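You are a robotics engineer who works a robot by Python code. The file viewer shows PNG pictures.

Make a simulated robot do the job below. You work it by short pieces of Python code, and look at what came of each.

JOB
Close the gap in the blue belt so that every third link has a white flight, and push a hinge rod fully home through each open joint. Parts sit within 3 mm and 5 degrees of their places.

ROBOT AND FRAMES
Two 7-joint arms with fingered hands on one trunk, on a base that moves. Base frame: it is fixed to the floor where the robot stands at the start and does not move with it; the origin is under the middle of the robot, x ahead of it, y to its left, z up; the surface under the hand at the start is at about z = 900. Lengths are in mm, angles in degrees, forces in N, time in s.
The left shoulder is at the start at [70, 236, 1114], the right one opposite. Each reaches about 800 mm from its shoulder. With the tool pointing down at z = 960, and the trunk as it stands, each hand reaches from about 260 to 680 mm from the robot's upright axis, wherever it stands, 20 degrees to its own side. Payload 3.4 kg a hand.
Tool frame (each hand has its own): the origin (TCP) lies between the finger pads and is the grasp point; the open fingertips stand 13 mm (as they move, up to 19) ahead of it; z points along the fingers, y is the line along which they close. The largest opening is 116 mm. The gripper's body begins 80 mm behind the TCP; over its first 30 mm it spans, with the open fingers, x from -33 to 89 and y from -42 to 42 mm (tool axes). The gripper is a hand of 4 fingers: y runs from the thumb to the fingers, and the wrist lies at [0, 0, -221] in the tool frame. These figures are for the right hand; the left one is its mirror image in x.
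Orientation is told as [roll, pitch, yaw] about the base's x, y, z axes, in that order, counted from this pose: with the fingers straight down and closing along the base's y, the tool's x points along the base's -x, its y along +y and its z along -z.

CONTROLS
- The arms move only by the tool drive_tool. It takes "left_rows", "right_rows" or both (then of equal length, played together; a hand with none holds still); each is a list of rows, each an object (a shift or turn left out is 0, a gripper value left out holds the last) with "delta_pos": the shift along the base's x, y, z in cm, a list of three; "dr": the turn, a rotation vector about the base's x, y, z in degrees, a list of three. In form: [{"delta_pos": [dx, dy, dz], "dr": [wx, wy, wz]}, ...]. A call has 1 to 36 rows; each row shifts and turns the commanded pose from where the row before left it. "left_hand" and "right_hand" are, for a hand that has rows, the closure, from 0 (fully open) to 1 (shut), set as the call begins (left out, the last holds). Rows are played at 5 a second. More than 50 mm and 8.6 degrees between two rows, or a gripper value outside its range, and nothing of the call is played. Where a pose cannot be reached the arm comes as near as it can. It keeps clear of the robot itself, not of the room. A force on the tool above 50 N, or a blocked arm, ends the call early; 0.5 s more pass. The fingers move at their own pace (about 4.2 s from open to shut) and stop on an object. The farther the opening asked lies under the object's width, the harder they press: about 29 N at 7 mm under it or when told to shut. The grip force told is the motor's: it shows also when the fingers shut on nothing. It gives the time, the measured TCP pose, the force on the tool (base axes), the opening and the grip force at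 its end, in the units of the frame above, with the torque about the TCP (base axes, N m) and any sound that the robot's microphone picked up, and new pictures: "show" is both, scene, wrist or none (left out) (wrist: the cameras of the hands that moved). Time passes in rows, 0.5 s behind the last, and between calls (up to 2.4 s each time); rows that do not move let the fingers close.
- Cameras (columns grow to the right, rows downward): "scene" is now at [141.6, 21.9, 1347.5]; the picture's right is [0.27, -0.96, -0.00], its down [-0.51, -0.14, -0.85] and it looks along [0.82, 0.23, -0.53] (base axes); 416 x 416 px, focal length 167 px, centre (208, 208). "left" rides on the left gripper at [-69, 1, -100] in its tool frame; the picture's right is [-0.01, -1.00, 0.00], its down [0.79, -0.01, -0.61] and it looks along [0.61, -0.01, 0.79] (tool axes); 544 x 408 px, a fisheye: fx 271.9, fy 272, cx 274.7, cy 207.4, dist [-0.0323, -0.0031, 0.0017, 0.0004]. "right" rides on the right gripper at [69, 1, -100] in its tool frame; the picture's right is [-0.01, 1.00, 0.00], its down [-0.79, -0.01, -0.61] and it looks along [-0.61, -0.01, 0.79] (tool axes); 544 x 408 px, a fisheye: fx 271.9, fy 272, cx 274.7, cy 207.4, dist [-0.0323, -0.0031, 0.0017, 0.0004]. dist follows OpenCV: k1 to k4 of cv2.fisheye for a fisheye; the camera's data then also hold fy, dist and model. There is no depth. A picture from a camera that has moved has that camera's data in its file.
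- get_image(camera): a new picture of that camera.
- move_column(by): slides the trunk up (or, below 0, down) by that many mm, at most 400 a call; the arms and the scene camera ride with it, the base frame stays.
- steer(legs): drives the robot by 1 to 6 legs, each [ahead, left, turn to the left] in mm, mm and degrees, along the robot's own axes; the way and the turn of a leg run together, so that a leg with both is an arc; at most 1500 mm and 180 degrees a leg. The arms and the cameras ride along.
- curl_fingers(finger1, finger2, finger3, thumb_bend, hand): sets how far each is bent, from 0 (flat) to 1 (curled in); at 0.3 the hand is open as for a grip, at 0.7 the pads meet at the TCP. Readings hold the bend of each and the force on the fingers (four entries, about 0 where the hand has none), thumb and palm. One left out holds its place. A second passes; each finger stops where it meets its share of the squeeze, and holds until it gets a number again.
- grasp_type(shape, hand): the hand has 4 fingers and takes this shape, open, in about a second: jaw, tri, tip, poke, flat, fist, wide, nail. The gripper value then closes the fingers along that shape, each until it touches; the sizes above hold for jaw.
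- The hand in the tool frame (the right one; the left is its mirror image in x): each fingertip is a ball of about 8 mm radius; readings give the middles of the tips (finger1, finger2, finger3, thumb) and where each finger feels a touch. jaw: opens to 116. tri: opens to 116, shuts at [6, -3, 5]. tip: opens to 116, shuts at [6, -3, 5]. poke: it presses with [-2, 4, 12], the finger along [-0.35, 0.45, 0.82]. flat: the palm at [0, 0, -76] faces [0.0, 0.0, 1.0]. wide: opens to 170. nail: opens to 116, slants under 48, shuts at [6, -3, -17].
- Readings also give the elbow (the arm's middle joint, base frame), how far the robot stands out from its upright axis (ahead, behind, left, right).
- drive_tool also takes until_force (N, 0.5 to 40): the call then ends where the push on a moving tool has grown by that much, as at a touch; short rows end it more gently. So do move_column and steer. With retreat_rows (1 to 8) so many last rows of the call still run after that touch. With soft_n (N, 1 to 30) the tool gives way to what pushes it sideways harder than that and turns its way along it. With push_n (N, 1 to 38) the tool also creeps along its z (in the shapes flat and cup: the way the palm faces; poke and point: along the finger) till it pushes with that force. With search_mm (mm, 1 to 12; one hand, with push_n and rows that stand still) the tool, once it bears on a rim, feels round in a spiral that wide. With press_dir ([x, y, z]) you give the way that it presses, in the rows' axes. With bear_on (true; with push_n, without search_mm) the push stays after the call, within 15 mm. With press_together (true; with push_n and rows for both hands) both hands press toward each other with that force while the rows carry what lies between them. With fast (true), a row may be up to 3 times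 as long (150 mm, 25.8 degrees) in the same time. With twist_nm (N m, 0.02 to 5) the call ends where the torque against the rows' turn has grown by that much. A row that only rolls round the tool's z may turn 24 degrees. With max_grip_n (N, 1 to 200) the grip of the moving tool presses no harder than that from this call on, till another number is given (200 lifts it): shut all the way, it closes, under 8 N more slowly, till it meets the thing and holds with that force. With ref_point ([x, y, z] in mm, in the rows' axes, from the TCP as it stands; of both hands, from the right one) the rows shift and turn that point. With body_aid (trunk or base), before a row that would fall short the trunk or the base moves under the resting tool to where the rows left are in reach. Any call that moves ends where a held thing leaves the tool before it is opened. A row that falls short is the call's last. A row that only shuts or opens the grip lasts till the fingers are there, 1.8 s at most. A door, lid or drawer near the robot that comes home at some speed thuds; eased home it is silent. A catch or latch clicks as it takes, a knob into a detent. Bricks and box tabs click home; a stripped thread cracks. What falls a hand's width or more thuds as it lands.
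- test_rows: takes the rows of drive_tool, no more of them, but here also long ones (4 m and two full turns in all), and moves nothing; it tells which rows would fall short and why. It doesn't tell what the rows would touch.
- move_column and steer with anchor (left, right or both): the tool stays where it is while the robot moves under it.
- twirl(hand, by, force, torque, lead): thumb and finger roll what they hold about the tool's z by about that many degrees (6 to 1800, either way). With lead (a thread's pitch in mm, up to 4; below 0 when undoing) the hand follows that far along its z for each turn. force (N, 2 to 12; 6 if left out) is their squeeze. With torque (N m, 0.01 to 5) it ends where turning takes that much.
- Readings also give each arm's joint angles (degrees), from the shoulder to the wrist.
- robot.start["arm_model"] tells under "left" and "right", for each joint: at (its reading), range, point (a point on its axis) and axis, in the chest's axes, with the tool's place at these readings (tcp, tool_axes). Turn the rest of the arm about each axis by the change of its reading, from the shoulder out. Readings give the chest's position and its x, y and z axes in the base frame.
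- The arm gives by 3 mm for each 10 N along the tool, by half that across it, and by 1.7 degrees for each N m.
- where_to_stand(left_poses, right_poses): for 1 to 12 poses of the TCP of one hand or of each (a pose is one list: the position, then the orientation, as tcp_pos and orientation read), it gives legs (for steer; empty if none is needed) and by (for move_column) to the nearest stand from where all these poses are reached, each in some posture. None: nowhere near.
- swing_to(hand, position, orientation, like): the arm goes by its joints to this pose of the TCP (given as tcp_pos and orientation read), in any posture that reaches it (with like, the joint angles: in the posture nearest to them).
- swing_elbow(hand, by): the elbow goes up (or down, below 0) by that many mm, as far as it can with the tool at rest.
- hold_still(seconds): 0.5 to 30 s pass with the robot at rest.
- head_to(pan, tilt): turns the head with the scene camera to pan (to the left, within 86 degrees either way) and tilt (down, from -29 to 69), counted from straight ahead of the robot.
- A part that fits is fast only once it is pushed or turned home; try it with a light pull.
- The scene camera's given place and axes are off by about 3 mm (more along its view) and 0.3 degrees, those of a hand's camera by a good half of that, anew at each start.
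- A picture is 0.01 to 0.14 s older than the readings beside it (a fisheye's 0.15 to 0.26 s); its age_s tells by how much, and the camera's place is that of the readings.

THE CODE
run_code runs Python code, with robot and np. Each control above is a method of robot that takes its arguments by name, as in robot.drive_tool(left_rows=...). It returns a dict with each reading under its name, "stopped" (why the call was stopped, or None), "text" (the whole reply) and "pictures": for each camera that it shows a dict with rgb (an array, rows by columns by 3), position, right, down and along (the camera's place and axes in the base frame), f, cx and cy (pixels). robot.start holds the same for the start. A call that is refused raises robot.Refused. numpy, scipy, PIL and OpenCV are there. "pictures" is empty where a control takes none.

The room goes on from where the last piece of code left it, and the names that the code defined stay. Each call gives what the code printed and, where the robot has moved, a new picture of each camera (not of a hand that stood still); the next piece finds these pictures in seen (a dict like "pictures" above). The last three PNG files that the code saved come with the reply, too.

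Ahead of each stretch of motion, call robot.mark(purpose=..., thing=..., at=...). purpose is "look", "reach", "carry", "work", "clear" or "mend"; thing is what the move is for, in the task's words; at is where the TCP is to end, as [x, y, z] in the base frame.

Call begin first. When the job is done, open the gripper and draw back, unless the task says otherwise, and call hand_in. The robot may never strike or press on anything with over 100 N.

Request:
begin()

```text
The code runs in /workdir/runs/start0.
time_s: 0.0
left_tcp_pos: [397.6, 285.9, 1202.4]
left_orientation: [0.1, 0.0, 0.0]
left_force: [0.7, -0.2, 0.5]
left_moment: [0.04, -0.02, 0.0]
left_gripper_width: 115.8
left_grip_force: 0.1
left_shape: jaw
left_bend: [0.3, 0.3, 0.3, 0.3]
left_finger forces: [0.0, 0.1, 0.1, 0.0, 0.1, 0.0]
left_fingertips: [[-19.1, 66.0, 4.3], [19.0, 65.6, 5.5], [18.7, -66.1, 5.4], [-18.6, -66.4, 4.5]]
left_joint angles: [-8.2, 140.2, 34.2, 89.6, 141.4, -103.9, 116.1]
left_elbow: [123.9, 399.7, 1325.5]
right_tcp_pos: [468.9, -73.9, 1250.4]
right_orientation: [0.1, 0.0, -0.1]
right_force: [0.6, 0.0, 0.0]
right_moment: [0.02, 0.0, 0.01]
right_gripper_width: 115.8
right_grip_force: 0.0
right_shape: jaw
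right_bend: [0.3, 0.3, 0.3, 0.3]
right_finger forces: [0.0, 0.1, 0.0, 0.1, 0.0, 0.0]
right_fingertips: [[19.4, 66.7, 4.8], [-18.2, 65.9, 5.6], [-19.1, -65.6, 5.3], [19.5, -66.0, 5.6]]
right_joint angles: [142.5, 3.2, -115.8, 43.0, 141.0, -115.0, -50.8]
right_elbow: [247.1, -224.8, 1322.6]
trunk travel left (down, up): [-620.0, 320.0]
robot x, y, heading: [-1.1, -5.0, 0.2]
stands out: [520.0, 263.0, 473.0, 305.0]
chest position: [3.5, -2.7, 1113.7]
chest axes: [[1.0, 0.0, -0.0039], [0.0, 1.0, 0.0017], [0.0039, -0.0017, 1.0]]
head pan, tilt: [15.7, 31.9]
at 0 s; pictures: scene, right, left
```

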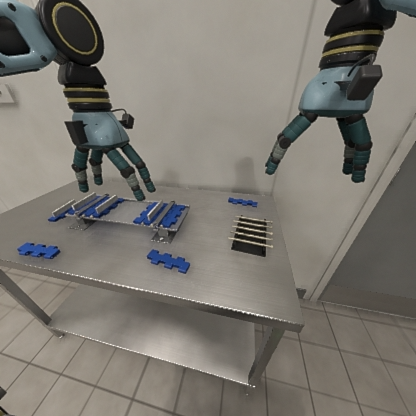

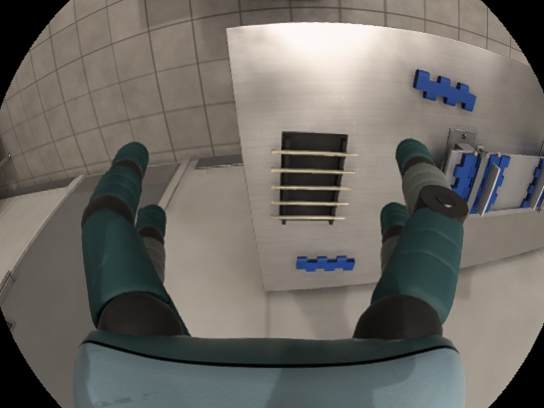

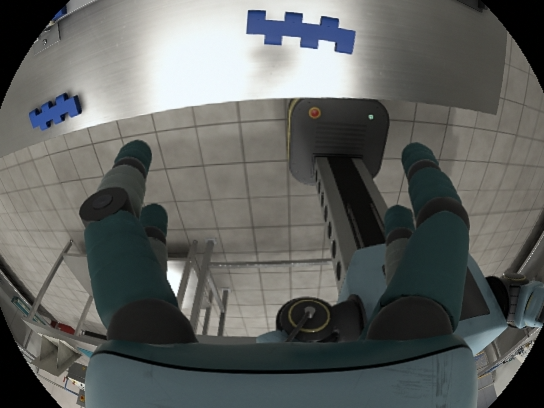

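```python
import cv2, pickle
from PIL import Image
print(robot.start.keys())
P=robot.start['pictures']
for k,v in P.items():
    print(k,{a:(b if a!='rgb' else b.shape) for a,b in v.items()})
def crop(p,box,s,name):
    im=Image.fromarray(p['rgb'] if isinstance(p,dict) else p).crop(box)
    im=im.resize((int(im.width*s),int(im.height*s)),Image.BICUBIC); im.save(name)
crop(P['scene'],(0,160,300,300),5,'a.png')
crop(P['right'],(250,40,544,300),4,'b.png')
print(robot.start['arm_model'])
```

```text
dict_keys(['stopped', 'text', 'time_s', 'left_tcp_pos', 'left_orientation', 'left_force', 'left_moment', 'left_gripper_width', 'left_grip_force', 'left_shape', 'left_bend', 'left_finger forces', 'left_fingertips', 'left_joint angles', 'left_elbow', 'right_tcp_pos', 'right_orientation', 'right_force', 'right_moment', 'right_gripper_width', 'right_grip_force', 'right_shape', 'right_bend', 'right_finger forces', 'right_fingertips', 'right_joint angles', 'right_elbow', 'trunk travel left (down, up)', 'robot x, y, heading', 'stands out', 'chest position', 'chest axes', 'head pan, tilt', 'pictures', 'arm_model'])
scene {'position': array([ 141.6,   21.9, 1347.5]), 'right': array([ 0.2699, -0.9629, -0.0027]), 'down': array([-0.5117, -0.141 , -0.8475]), 'along': array([ 0.8157,  0.2301, -0.5307]), 'f': 167.3, 'cx': 208.0, 'cy': 208.0, 'age_s': 0.04, 'rgb': (416, 416, 3)}
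right {'position': array([ 400.7,  -73.4, 1350.7]), 'right': array([0.009 , 1.    , 0.0016]), 'down': array([ 0.7948, -0.0081,  0.6068]), 'along': array([ 0.6069, -0.0042, -0.7948]), 'f': 271.9, 'cx': 274.7, 'cy': 207.4, 'fy': 272.0, 'dist': array([-0.0323, -0.0031,  0.0017,  0.0004]), 'model': 'fisheye', 'age_s': 0.181, 'rgb': (408, 544, 3)}
left {'position': array([ 467.5,  287.3, 1303.8]), 'right': array([ 9.7e-03, -1.0e+00,  8.0e-04]), 'down': array([-0.7939, -0.0072,  0.6079]), 'along': array([-0.6079, -0.0065, -0.794 ]), 'f': 271.9, 'cx': 274.7, 'cy': 207.4, 'fy': 272.0, 'dist': array([-0.0323, -0.0031,  0.0017,  0.0004]), 'model': 'fisheye', 'age_s': 0.223, 'rgb': (408, 544, 3)}
{'left': {'at': [-8.2, 140.2, 34.18, 89.57, 141.42, -103.92, 116.11], 'range': [[-66.0, 170.0], [-23.0, 147.0], [-147.0, 147.0], [2.0, 144.0], [-164.0, 164.0], [-115.0, 115.0], [-172.0, 172.0]], 'point': [[65.6, 171.1, -0.3], [65.6, 238.0, -0.4], [74.4, 290.6, 61.9], [119.7, 401.1, 214.3], [207.0, 378.1, 260.1], [386.6, 290.1, 311.3], [387.0, 290.0, 256.3]], 'axis': [[0.0, -1.0, 0.0017], [0.9903, -0.0002, -0.1388], [-0.1066, -0.6414, -0.7597], [0.4829, 0.6345, -0.6035], [-0.8699, 0.4264, -0.2478], [-0.4399, -0.898, -0.0009], [-0.0072, 0.0025, 1.0]], 'slides': [False, False, False, False, False, False, False], 'tcp': [388.2, 289.6, 89.9], 'tool_axes': [[-1.0, -0.0002, -0.0072], [-0.0002, 1.0, -0.0025], [0.0072, -0.0025, -1.0]]}, 'right': {'at': [142.5, 3.17, -115.78, 42.97, 140.97, -115.03, -50.81], 'range': [[-66.0, 170.0], [-23.0, 147.0], [-147.0, 147.0], [2.0, 144.0], [-164.0, 164.0], [-115.0, 115.0], [-172.0, 172.0]], 'point': [[65.6, -167.3, 0.3], [65.6, -234.2, 0.4], [115.2, -238.6, 65.6], [241.8, -223.2, 211.3], [313.6, -187.4, 273.1], [457.9, -69.2, 361.4], [458.3, -69.3, 306.4]], 'axis':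 [[0.0, -1.0, 0.0017], [0.7957, -0.001, -0.6056], [0.6047, -0.054, 0.7946], [-0.7019, 0.4353, 0.5638], [0.699, 0.5731, 0.4278], [0.6314, -0.7754, 0.0069], [0.0085, -0.002, -1.0]], 'slides': [False, False, False, False, False, False, False], 'tcp': [459.7, -69.6, 140.0], 'tool_axes': [[-1.0, 0.0005, -0.0085], [0.0005, 1.0, -0.002], [0.0085, -0.002, -1.0]]}}
at 0 s; pictures: a.png, b.png
```

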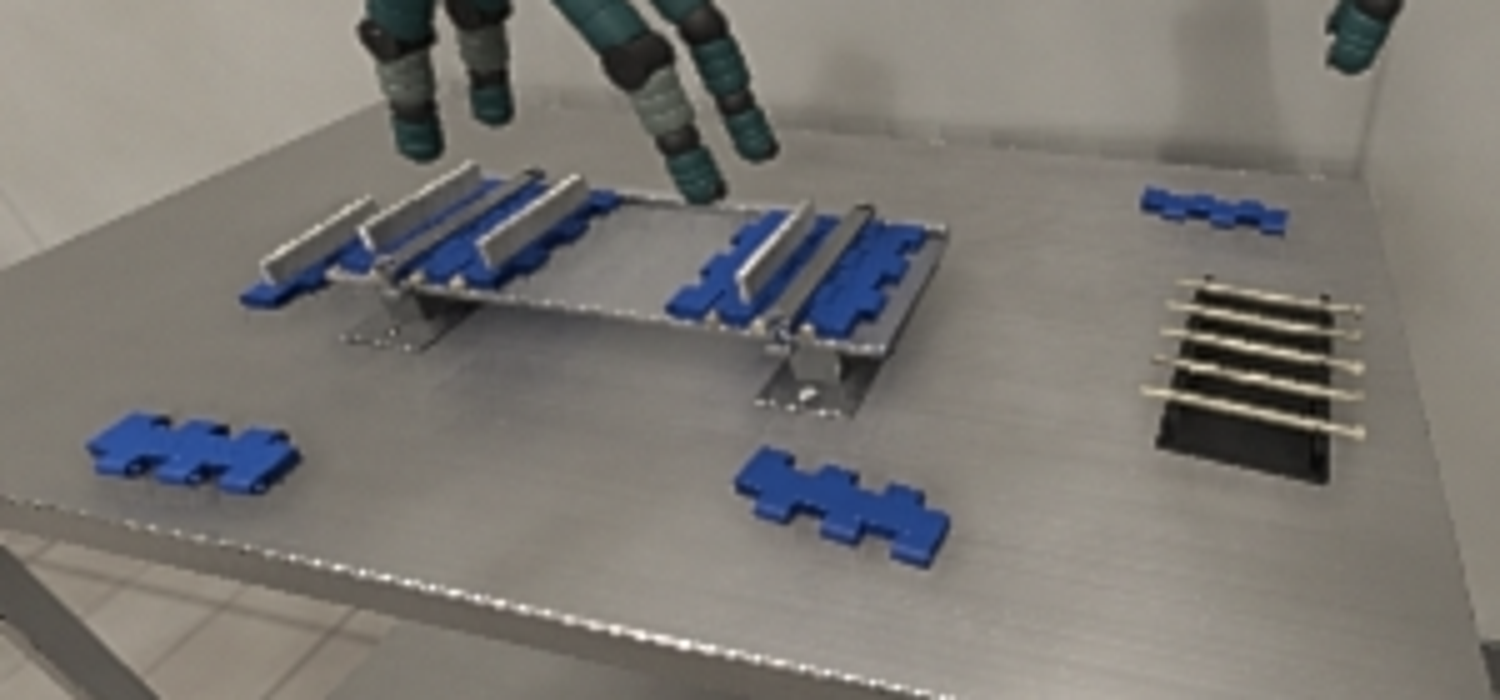

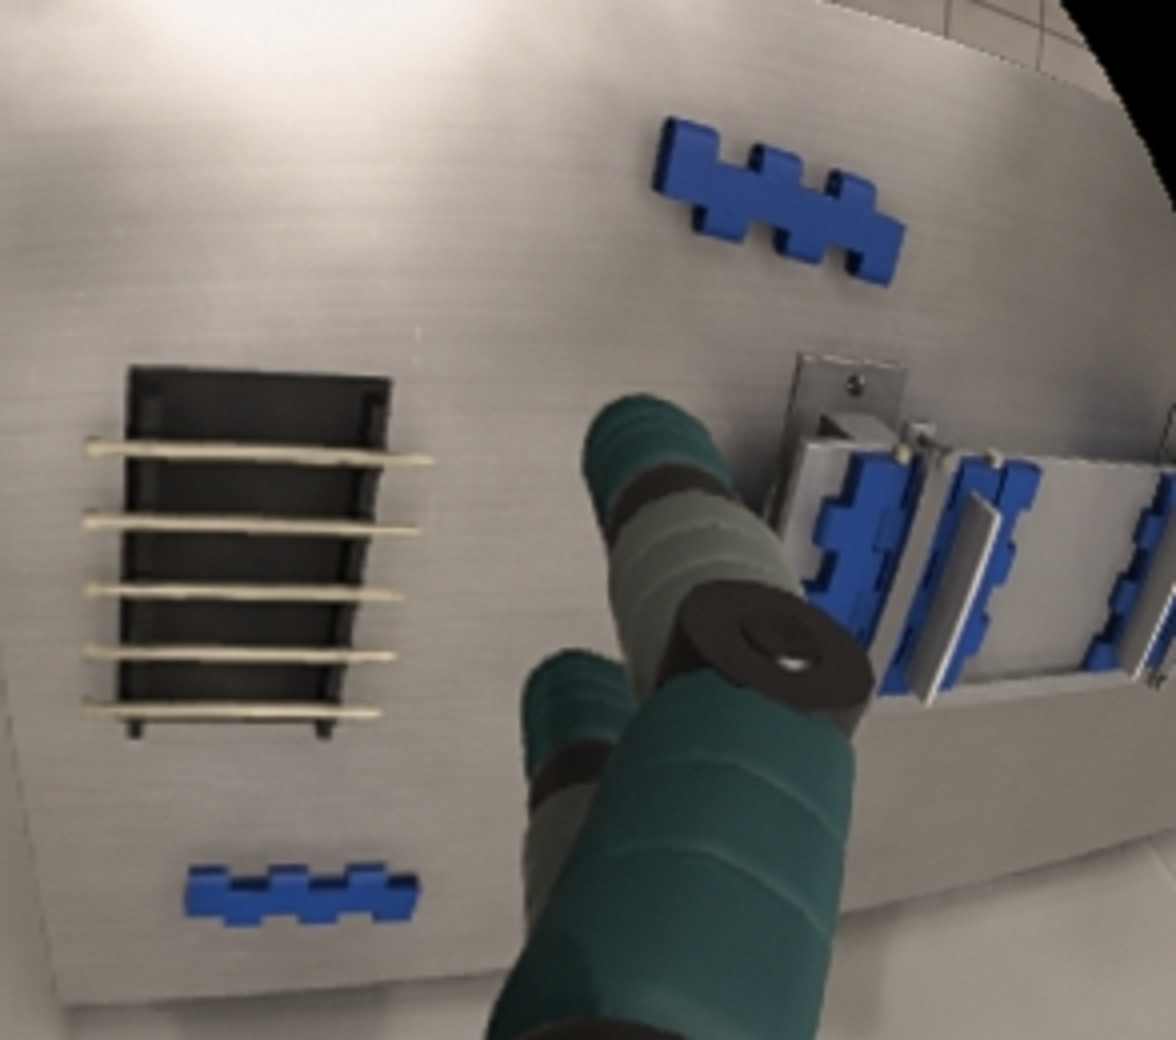

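```python
from scipy.spatial.transform import Rotation as Rot
from PIL import ImageDraw
def proj(p,X):
    X=np.asarray(X,float); d=X-p['position']
    x=d@p['right']; y=d@p['down']; z=d@p['along']
    if p.get('model')=='fisheye':
        r=np.hypot(x,y)+1e-12; th=np.arctan2(r,z); k=p['dist']
        td=th*(1+k[0]*th**2+k[1]*th**4+k[2]*th**6+k[3]*th**8)
        return np.stack([p['cx']+p['f']*td*x/r,p['cy']+p['fy']*td*y/r],-1)
    z=np.where(z>1e-6,z,1e-6)
    return np.stack([p['cx']+p['f']*x/z,p['cy']+p['f']*y/z],-1)
def ray(p,u,v):
    if p.get('model')=='fisheye':
        a=(u-p['cx'])/p['f']; b=(v-p['cy'])/p['fy']; td=np.hypot(a,b)+1e-12; th=td; k=p['dist']
        for _ in range(20): th=td/(1+k[0]*th**2+k[1]*th**4+k[2]*th**6+k[3]*th**8)
        d=np.sin(th)*(a/td*p['right']+b/td*p['down'])+np.cos(th)*p['along']
    else:
        d=(u-p['cx'])/p['f']*p['right']+(v-p['cy'])/p['f']*p['down']+p['along']
    return d/np.linalg.norm(d)
def onz(p,u,v,z):
    d=ray(p,u,v); return p['position']+d*(z-p['position'][2])/d[2]
def tri(obs):
    A=np.zeros((3,3));b=np.zeros(3)
    for p,u,v in obs:
        d=ray(p,u,v);M=np.eye(3)-np.outer(d,d);A+=M;b+=M@p['position']
    X=np.linalg.solve(A,b)
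    return X,[np.round(proj(p,X)-[u,v],1) for p,u,v in obs]
def ortho(p,xr,yr,z,s,name=None,grid=50):
    xs=np.arange(xr[1],xr[0],-1/s); ys=np.arange(yr[1],yr[0],-1/s)
    Y,X=np.meshgrid(ys,xs); uv=proj(p,np.stack([X,Y,np.full_like(X,z)],-1)).astype(np.float32)
    im=cv2.remap(p['rgb'],uv[...,0],uv[...,1],cv2.INTER_CUBIC)
    I=Image.fromarray(im); D=ImageDraw.Draw(I,'RGBA')
    if grid:
        for x in np.arange(np.ceil(xr[0]/grid)*grid,xr[1],grid):
            D.line([(0,(xr[1]-x)*s),(I.width,(xr[1]-x)*s)],fill=(255,255,0,70)); D.text((2,(xr[1]-x)*s),str(int(x)),fill=(255,0,0))
        for y in np.arange(np.ceil(yr[0]/grid)*grid,yr[1],grid):
            D.line([((yr[1]-y)*s,0),((yr[1]-y)*s,I.height)],fill=(255,255,0,70)); D.text(((yr[1]-y)*s+2,2),str(int(y)),fill=(255,0,0))
    if name: I.save(name)
    return I
def avg(cam,n=6):
    ps=[robot.get_image(camera=cam)['pictures'][cam] for _ in range(n)]
    p=dict(ps[-1]); p['rgb']=np.mean([q['rgb'].astype(float) for q in ps],0).round().astype(np.uint8); return p
S0=avg('scene');R0=avg('right');L0=avg('left')
ortho(S0,(250,950),(-250,750),900,1.3,'a.png')
ortho(R0,(250,950),(-250,750),900,1.3,'b.png')
ortho(L0,(250,950),(-250,750),900,1.3,'c.png')
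print(robot.get_image(camera='scene')['text'])
```

```text
taken
at 0 s; pictures: a.png, b.png, c.png
```

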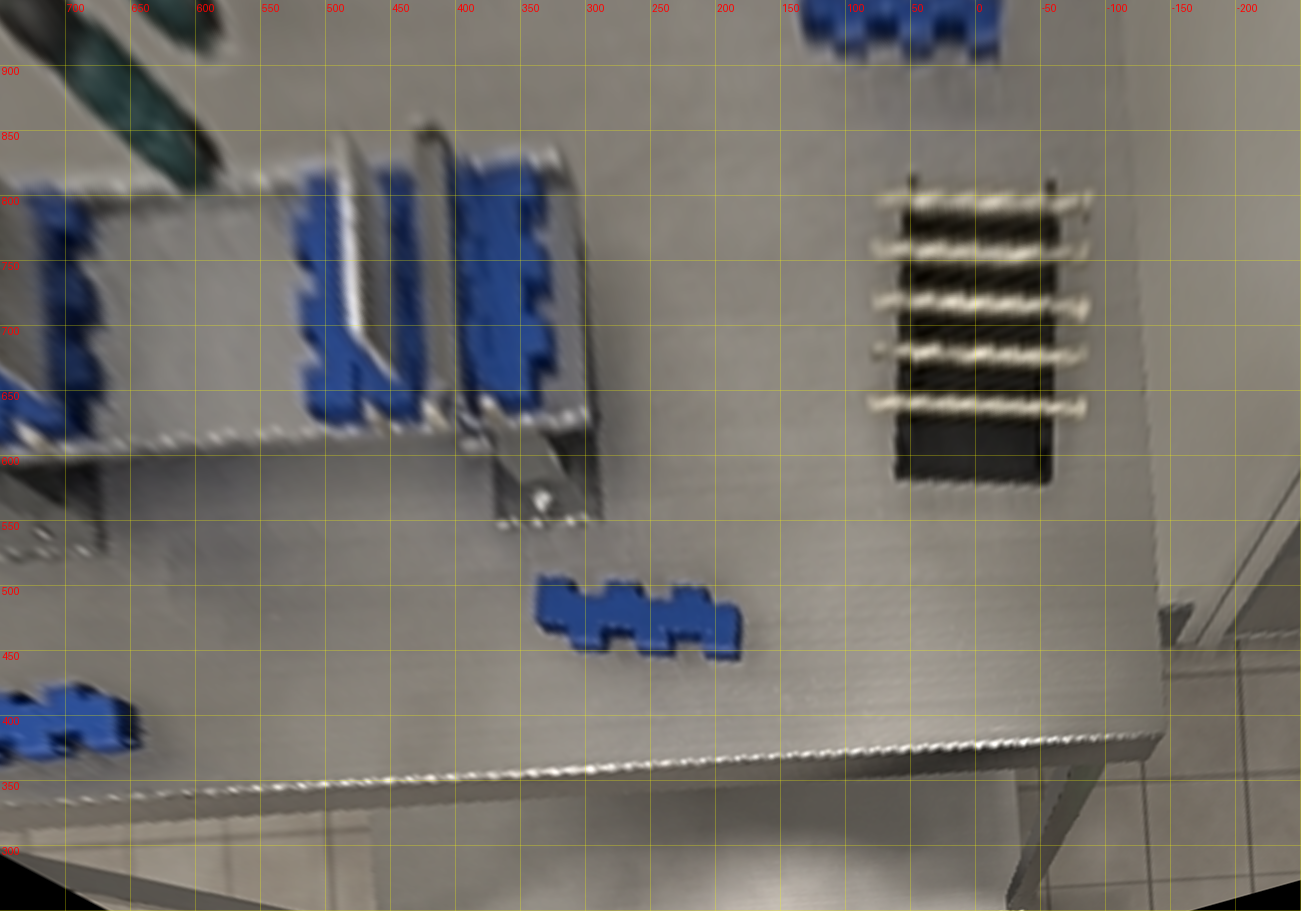

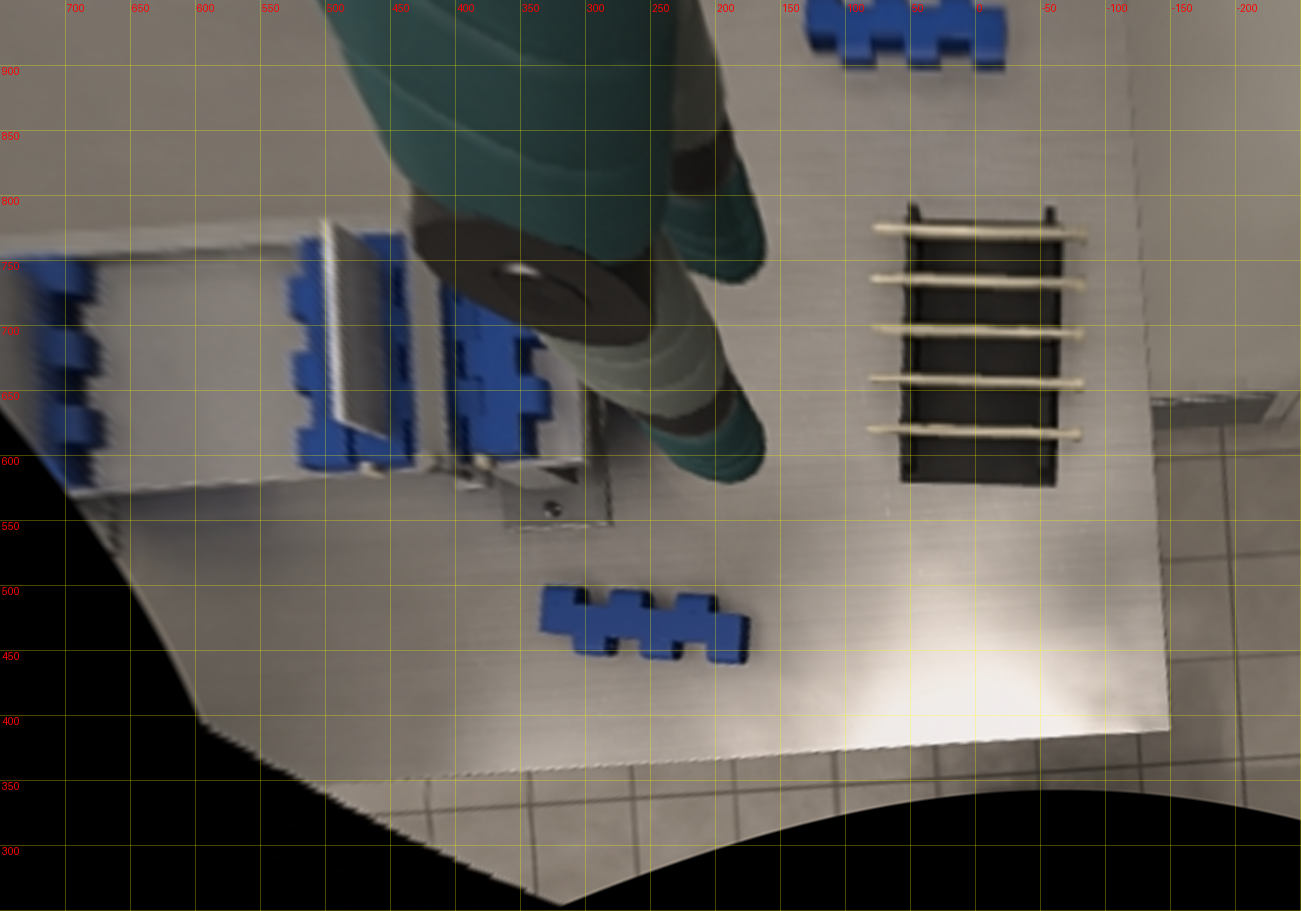

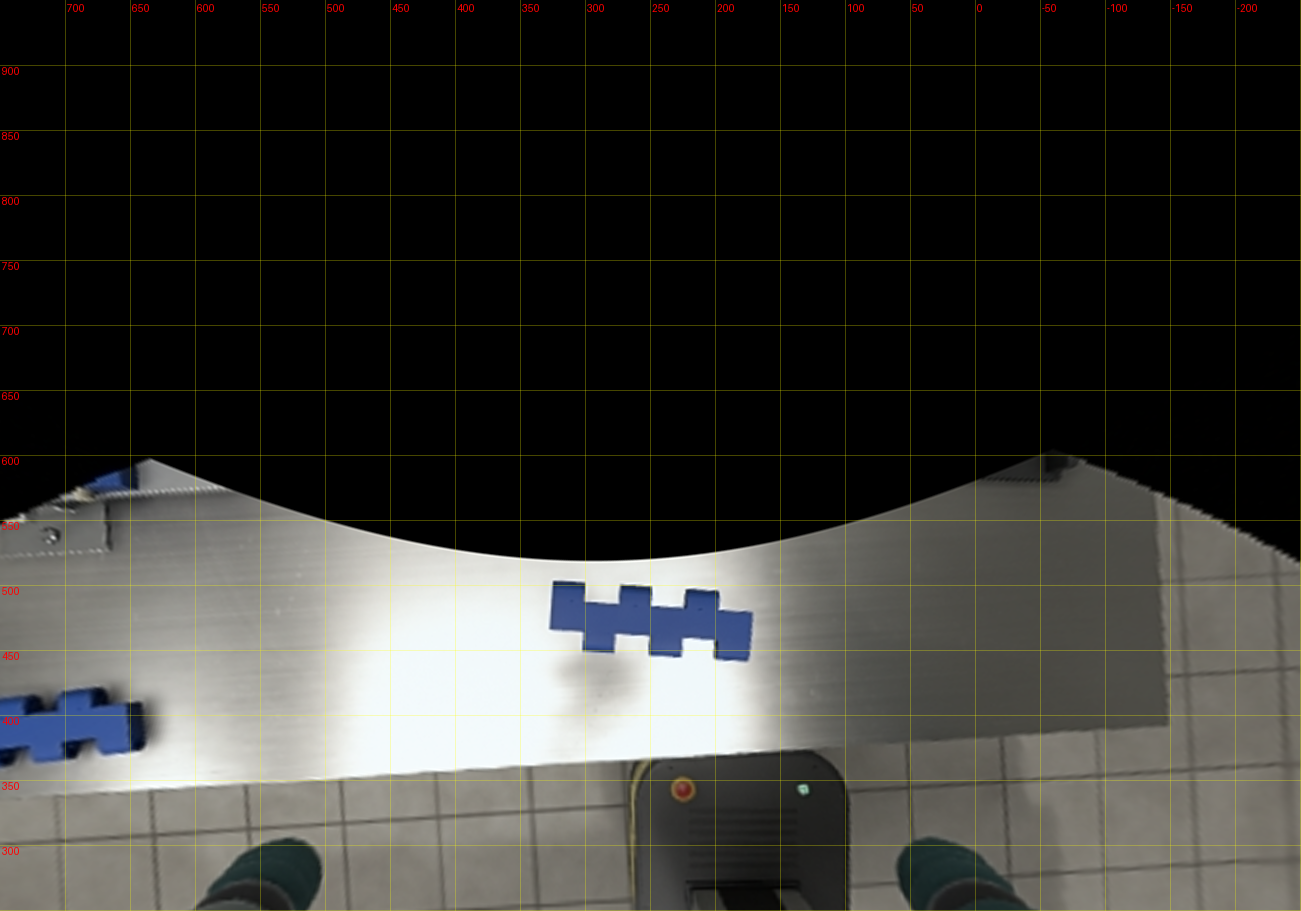

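```python
ortho(S0,(250,1150),(200,1300),900,1.2,'a.png')
crop(S0,(30,180,200,260),9,'b.png')
crop(R0,(430,115,544,235),9,'c.png')
```

```text
at 0 s; pictures: a.png, b.png, c.png
```

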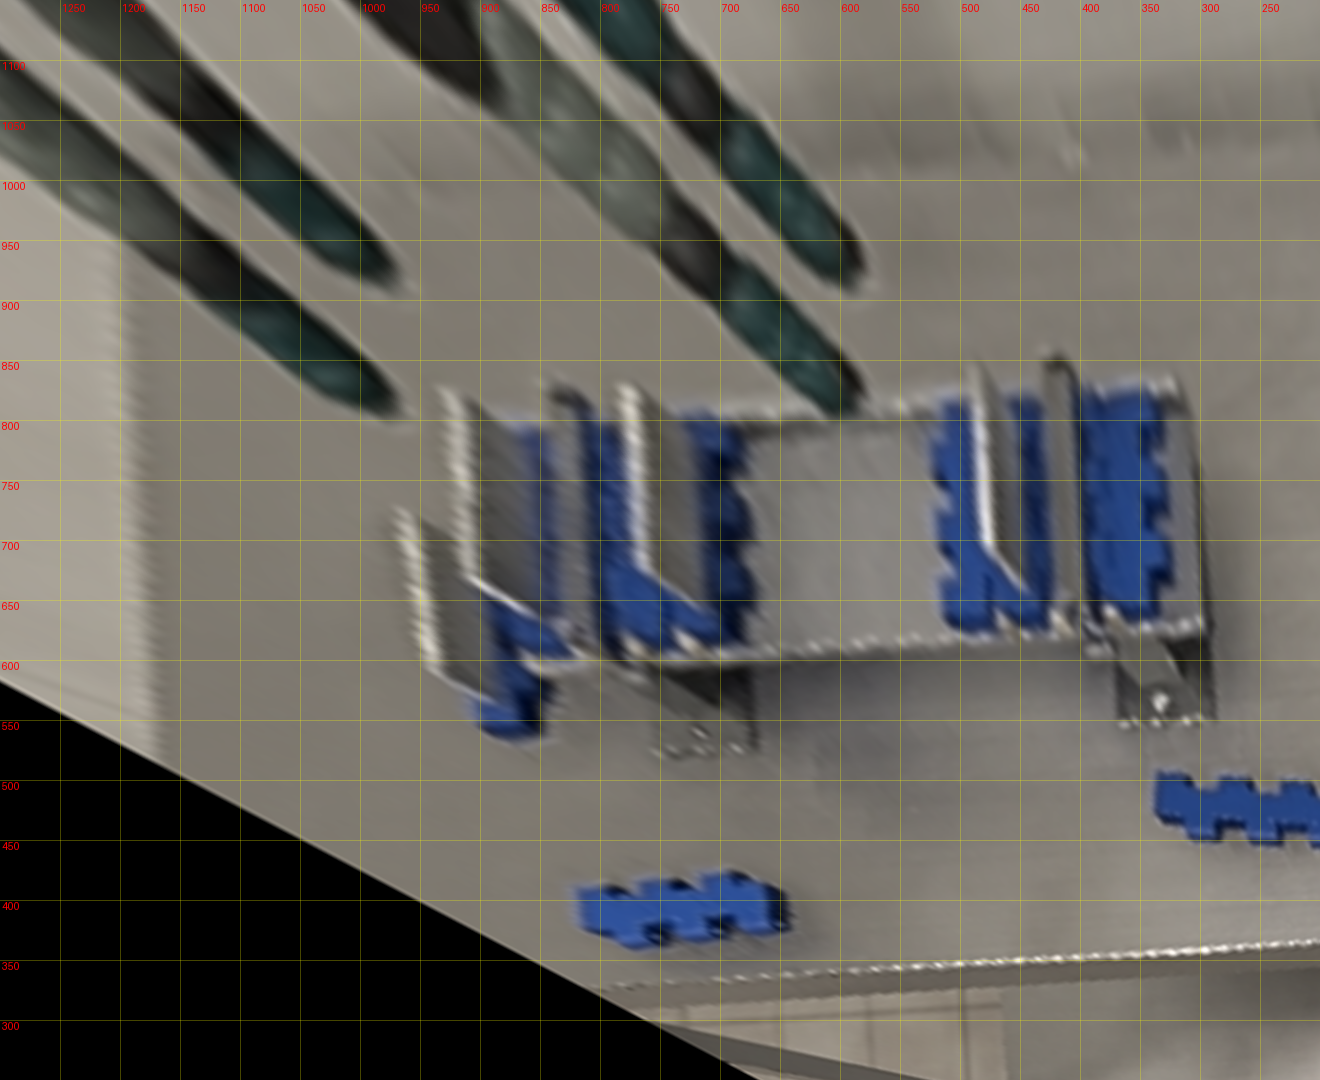

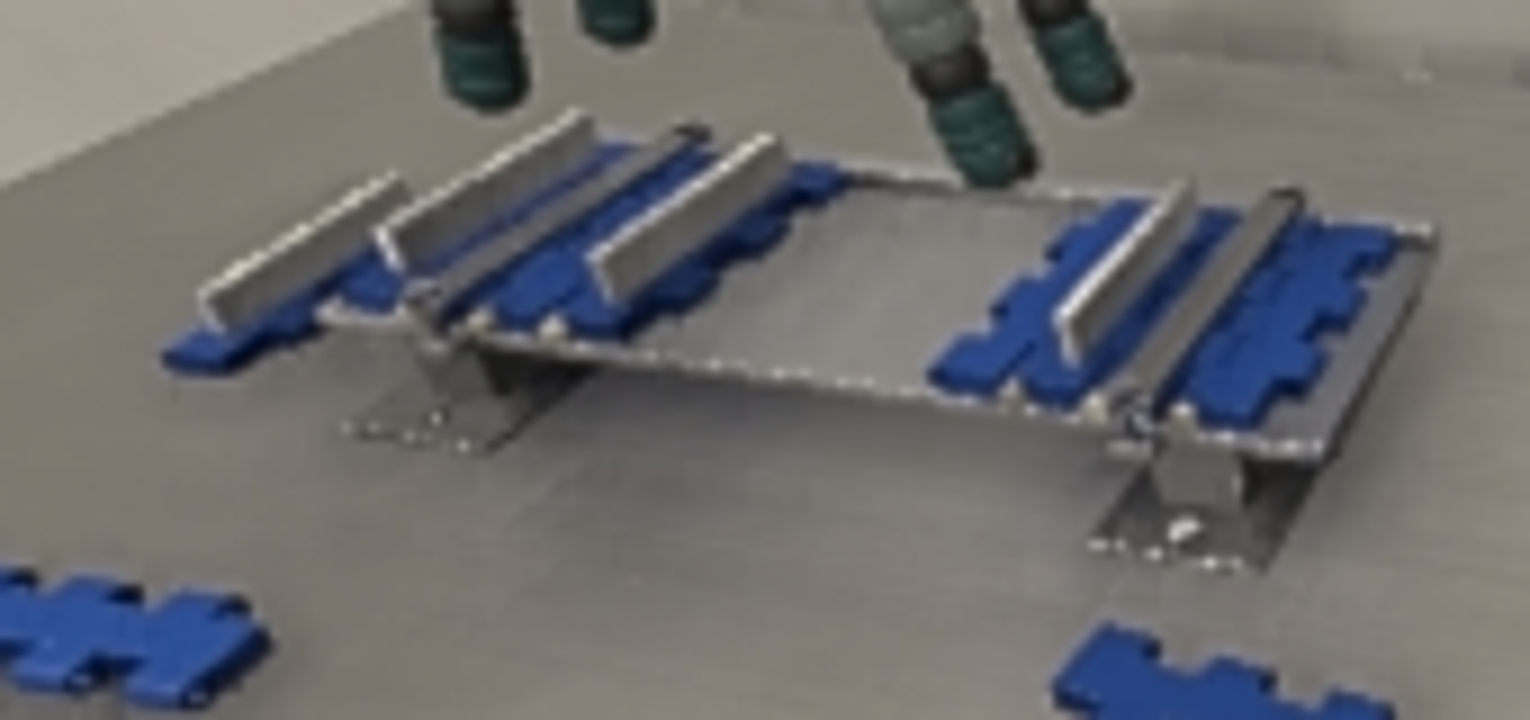

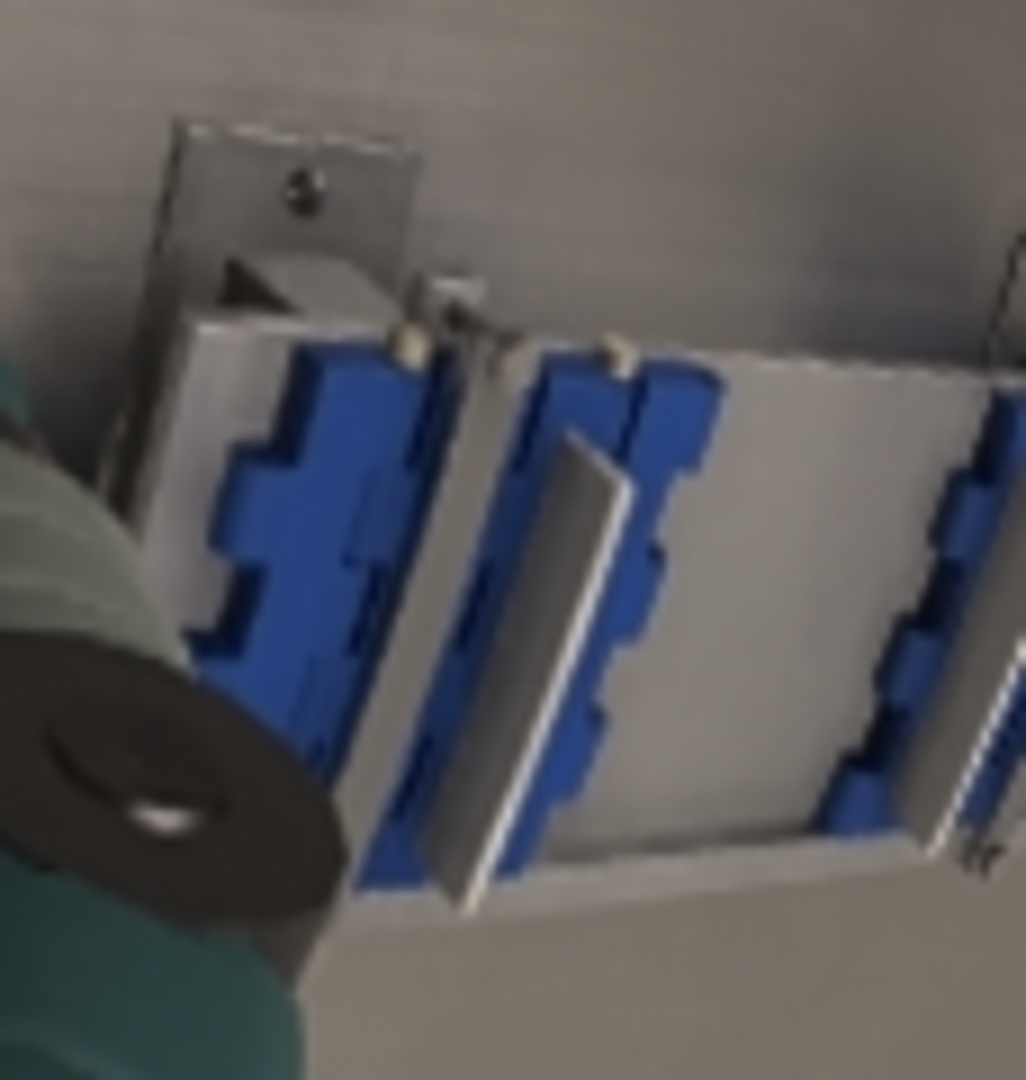

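```python
def px(off,s,u,v): return off[0]+u/s-0.5, off[1]+v/s-0.5
for n,a,b in [('head1',(1012,395),(617,355)),('head3',(1183,411),(410,345)),('corner',(1320,447),(197,323)),('ftn',(1063,322),(625,487)),('ftf',(1185,186),(470,912)),('bolt',(1185,530),(305,192)),('foot',(1270,568),(178,123))]:
    X,e=tri([(S0,*px((30,180),9,*a)),(R0,*px((430,115),9,*b))]); print(n,X.round(1),e)
for a in [(1012,395),(1095,407),(1183,411),(555,328),(480,322)]:
    print(onz(S0,*px((30,180),9,*a),965).round(1))
ortho(S0,(480,780),(220,800),970,2.5,'a.png')
crop(R0,(260,120,370,230),9,'b.png')
crop(S0,(220,190,290,260),14,'c.png')
```

```text
head1 [568.  405.2 953.1] [array([0.5, 0.7]), array([1.1, 0.9])]
head3 [571.4 324.3 958.4] [array([0.6, 0.8]), array([1.4, 1.1])]
corner [576.9 266.1 947.9] [array([0.5, 0.7]), array([1.3, 1. ])]
ftn [586.9 386.9 983.4] [array([0.2, 0.3]), array([0.6, 0.5])]
ftf [714.1 400.9 979.4] [array([0.1, 0.1]), array([0.2, 0.3])]
bolt [558.5 325.6 904.1] [array([0.5, 0.6]), array([1.2, 0.9])]
foot [546.2 279.3 905.4] [array([0.5, 0.6]), array([1.2, 0.9])]
[558.4 397.9 965. ]
[560.4 360.  965. ]
[567.7 323.5 965. ]
[546.9 624.1 965. ]
[541.7 660.6 965. ]
at 0 s; pictures: a.png, b.png, c.png
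```

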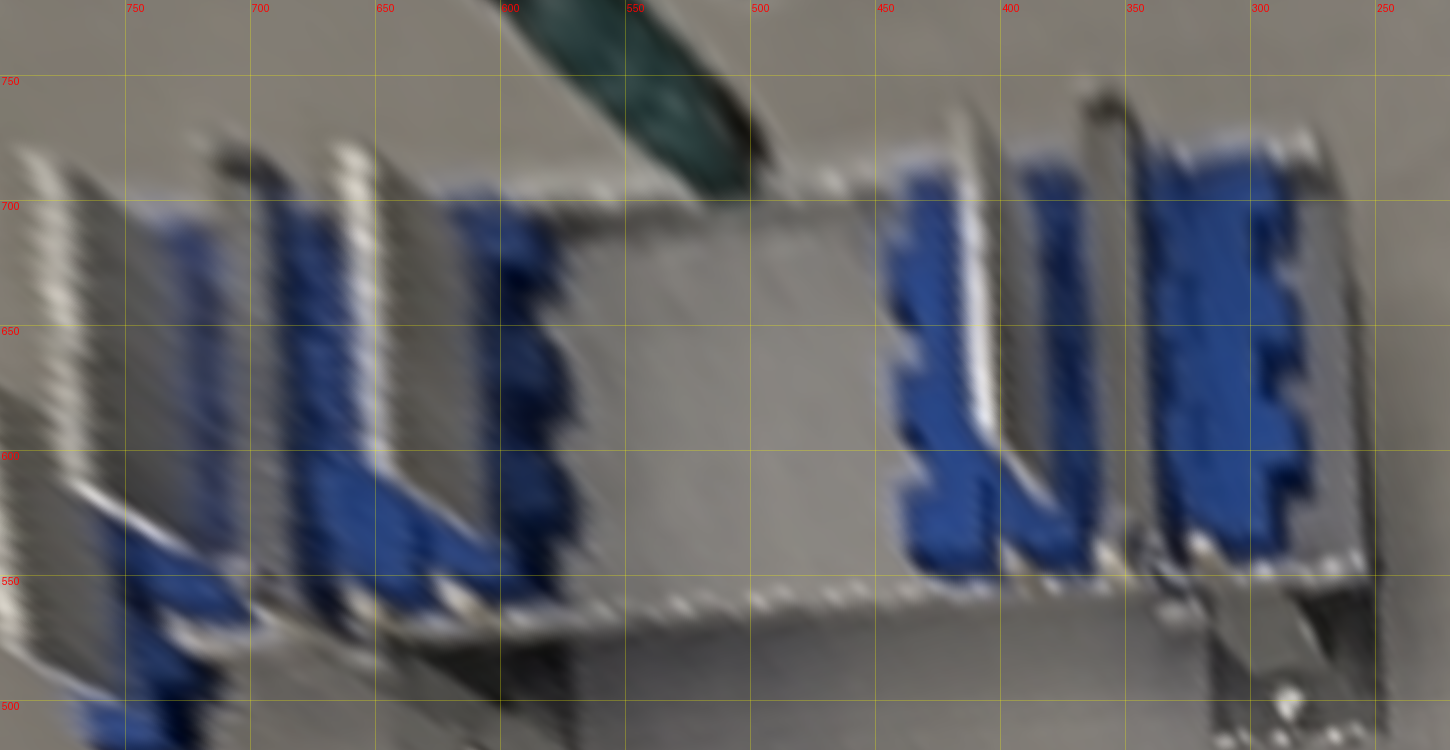

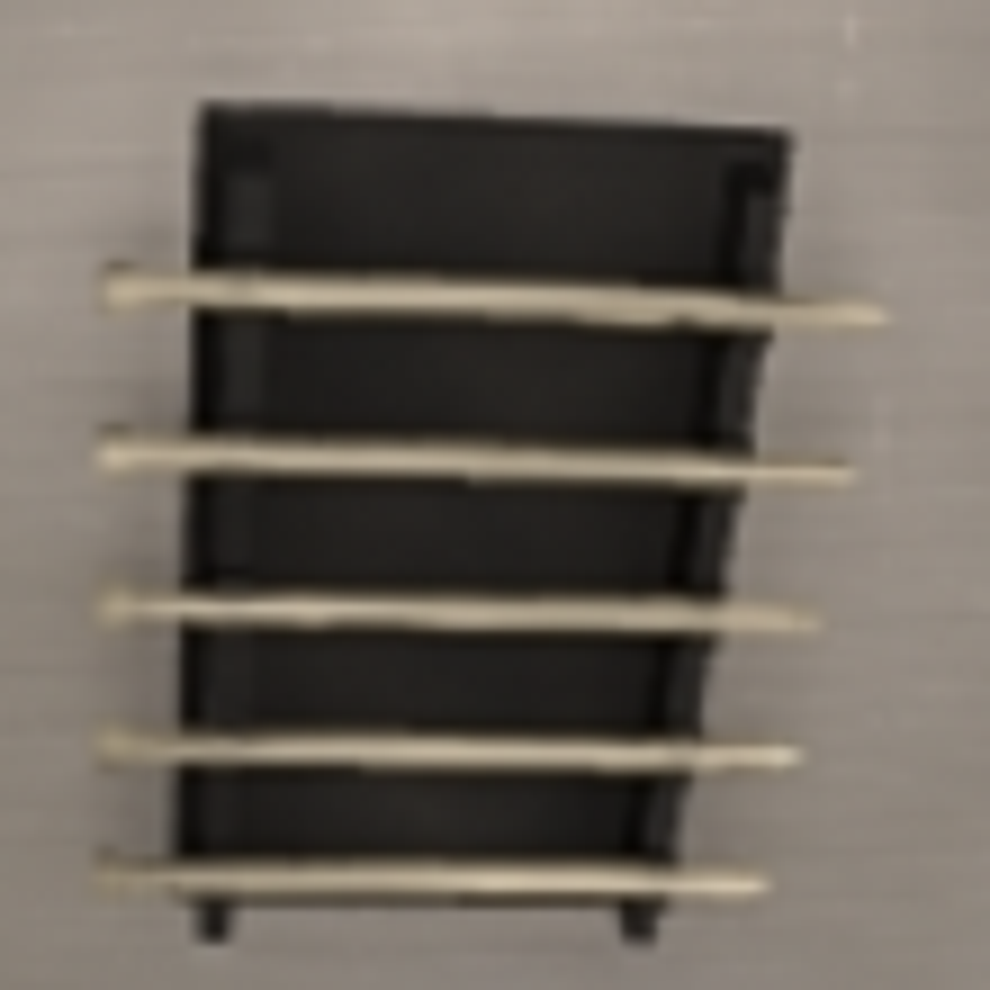

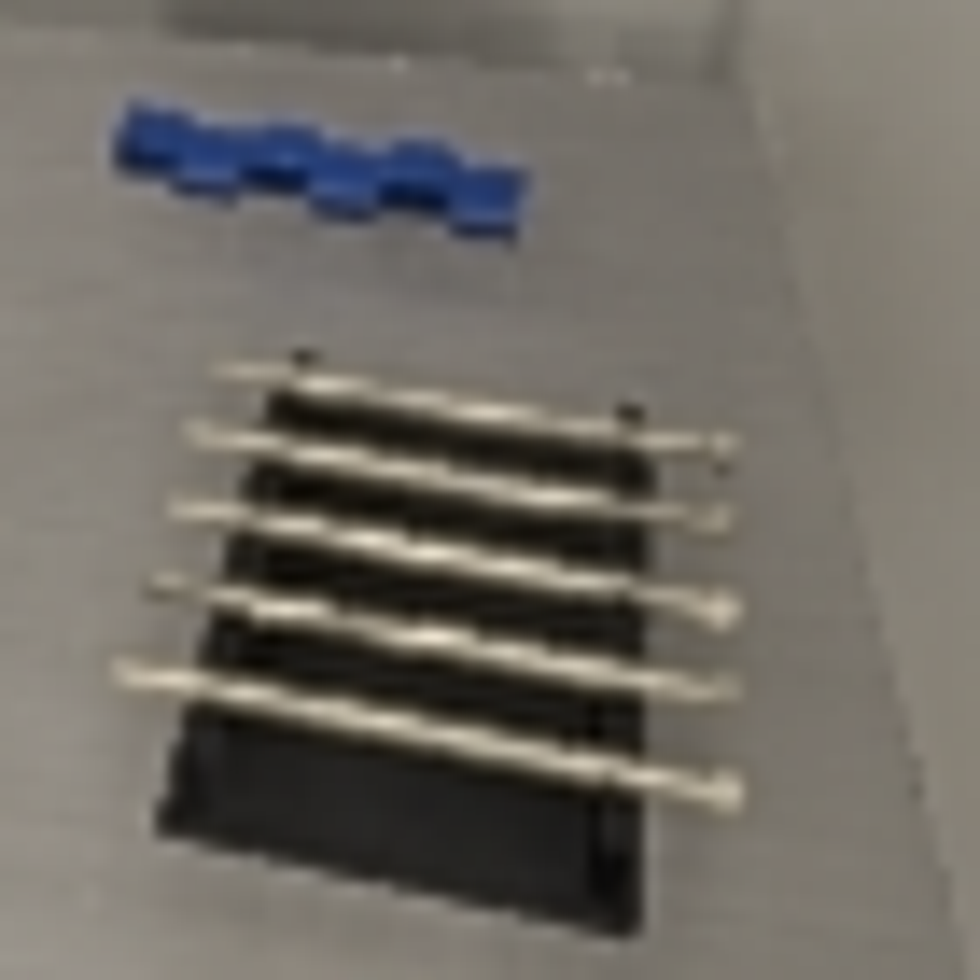

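```python
crop(L0,(260,80,420,260),6,'a.png')
crop(S0,(0,250,320,416),4,'b.png')
crop(L0,(235,0,365,65),10,'c.png')
def ony(p,u,v,y):
    d=ray(p,u,v); return p['position']+d*(y-p['position'][1])/d[1]
print(ony(L0,342.5,114.5,-4), ony(L0,337,156,-4))
for n,a,b in [('r1tip',(112,672),(890,318)),('r1head',(742,793),(102,287)),('r5tip',(210,368),(772,886)),('r5head',(738,445),(98,872)),('rack',(640,936),(200,103)),('rack',(158,830),(792,130))]:
    X,e=tri([(S0,*px((220,190),14,*a)),(R0,*px((260,120),9,*b))]); print(n,X.round(1),e)
print(robot.where_to_stand(right_poses=[[920,55,915,0,0,90]])['text'])
print(robot.where_to_stand(right_poses=[[750,-40,930,0,0,90],[450,594,960,0,0,0],[640,560,960,0,0,0],[450,440,960,0,0,0]])['text'])
```

```text
[129.1530609   -4.         211.54195935] [-74.96533225  -4.         205.0353394 ]
r1tip [609.7  77.7 925.2] [array([0.5, 0.4]), array([1. , 0.6])]
r1head [602.  -79.3 931.1] [array([0.5, 0.3]), array([1. , 0.4])]
r5tip [754.5  72.5 927.1] [array([0.3, 0.3]), array([0.8, 0.5])]
r5head [736.7 -82.2 940.8] [array([0.5, 0.3]), array([1. , 0.5])]
rack [575.2 -60.  903.4] [array([0.6, 0.3]), array([1.1, 0.4])]
rack [578.8  58.8 902.8] [array([0.5, 0.4]), array([1.1, 0.6])]
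legs: [[525.0, -450.0, 0.0], [0.0, 0.0, 90.0]]
by: 0.0
legs: [[75.0, 300.0, 0.0], [0.0, 0.0, 60.0]]
by: 0.0
at 0 s; pictures: scene, a.png, b.png, c.png
```

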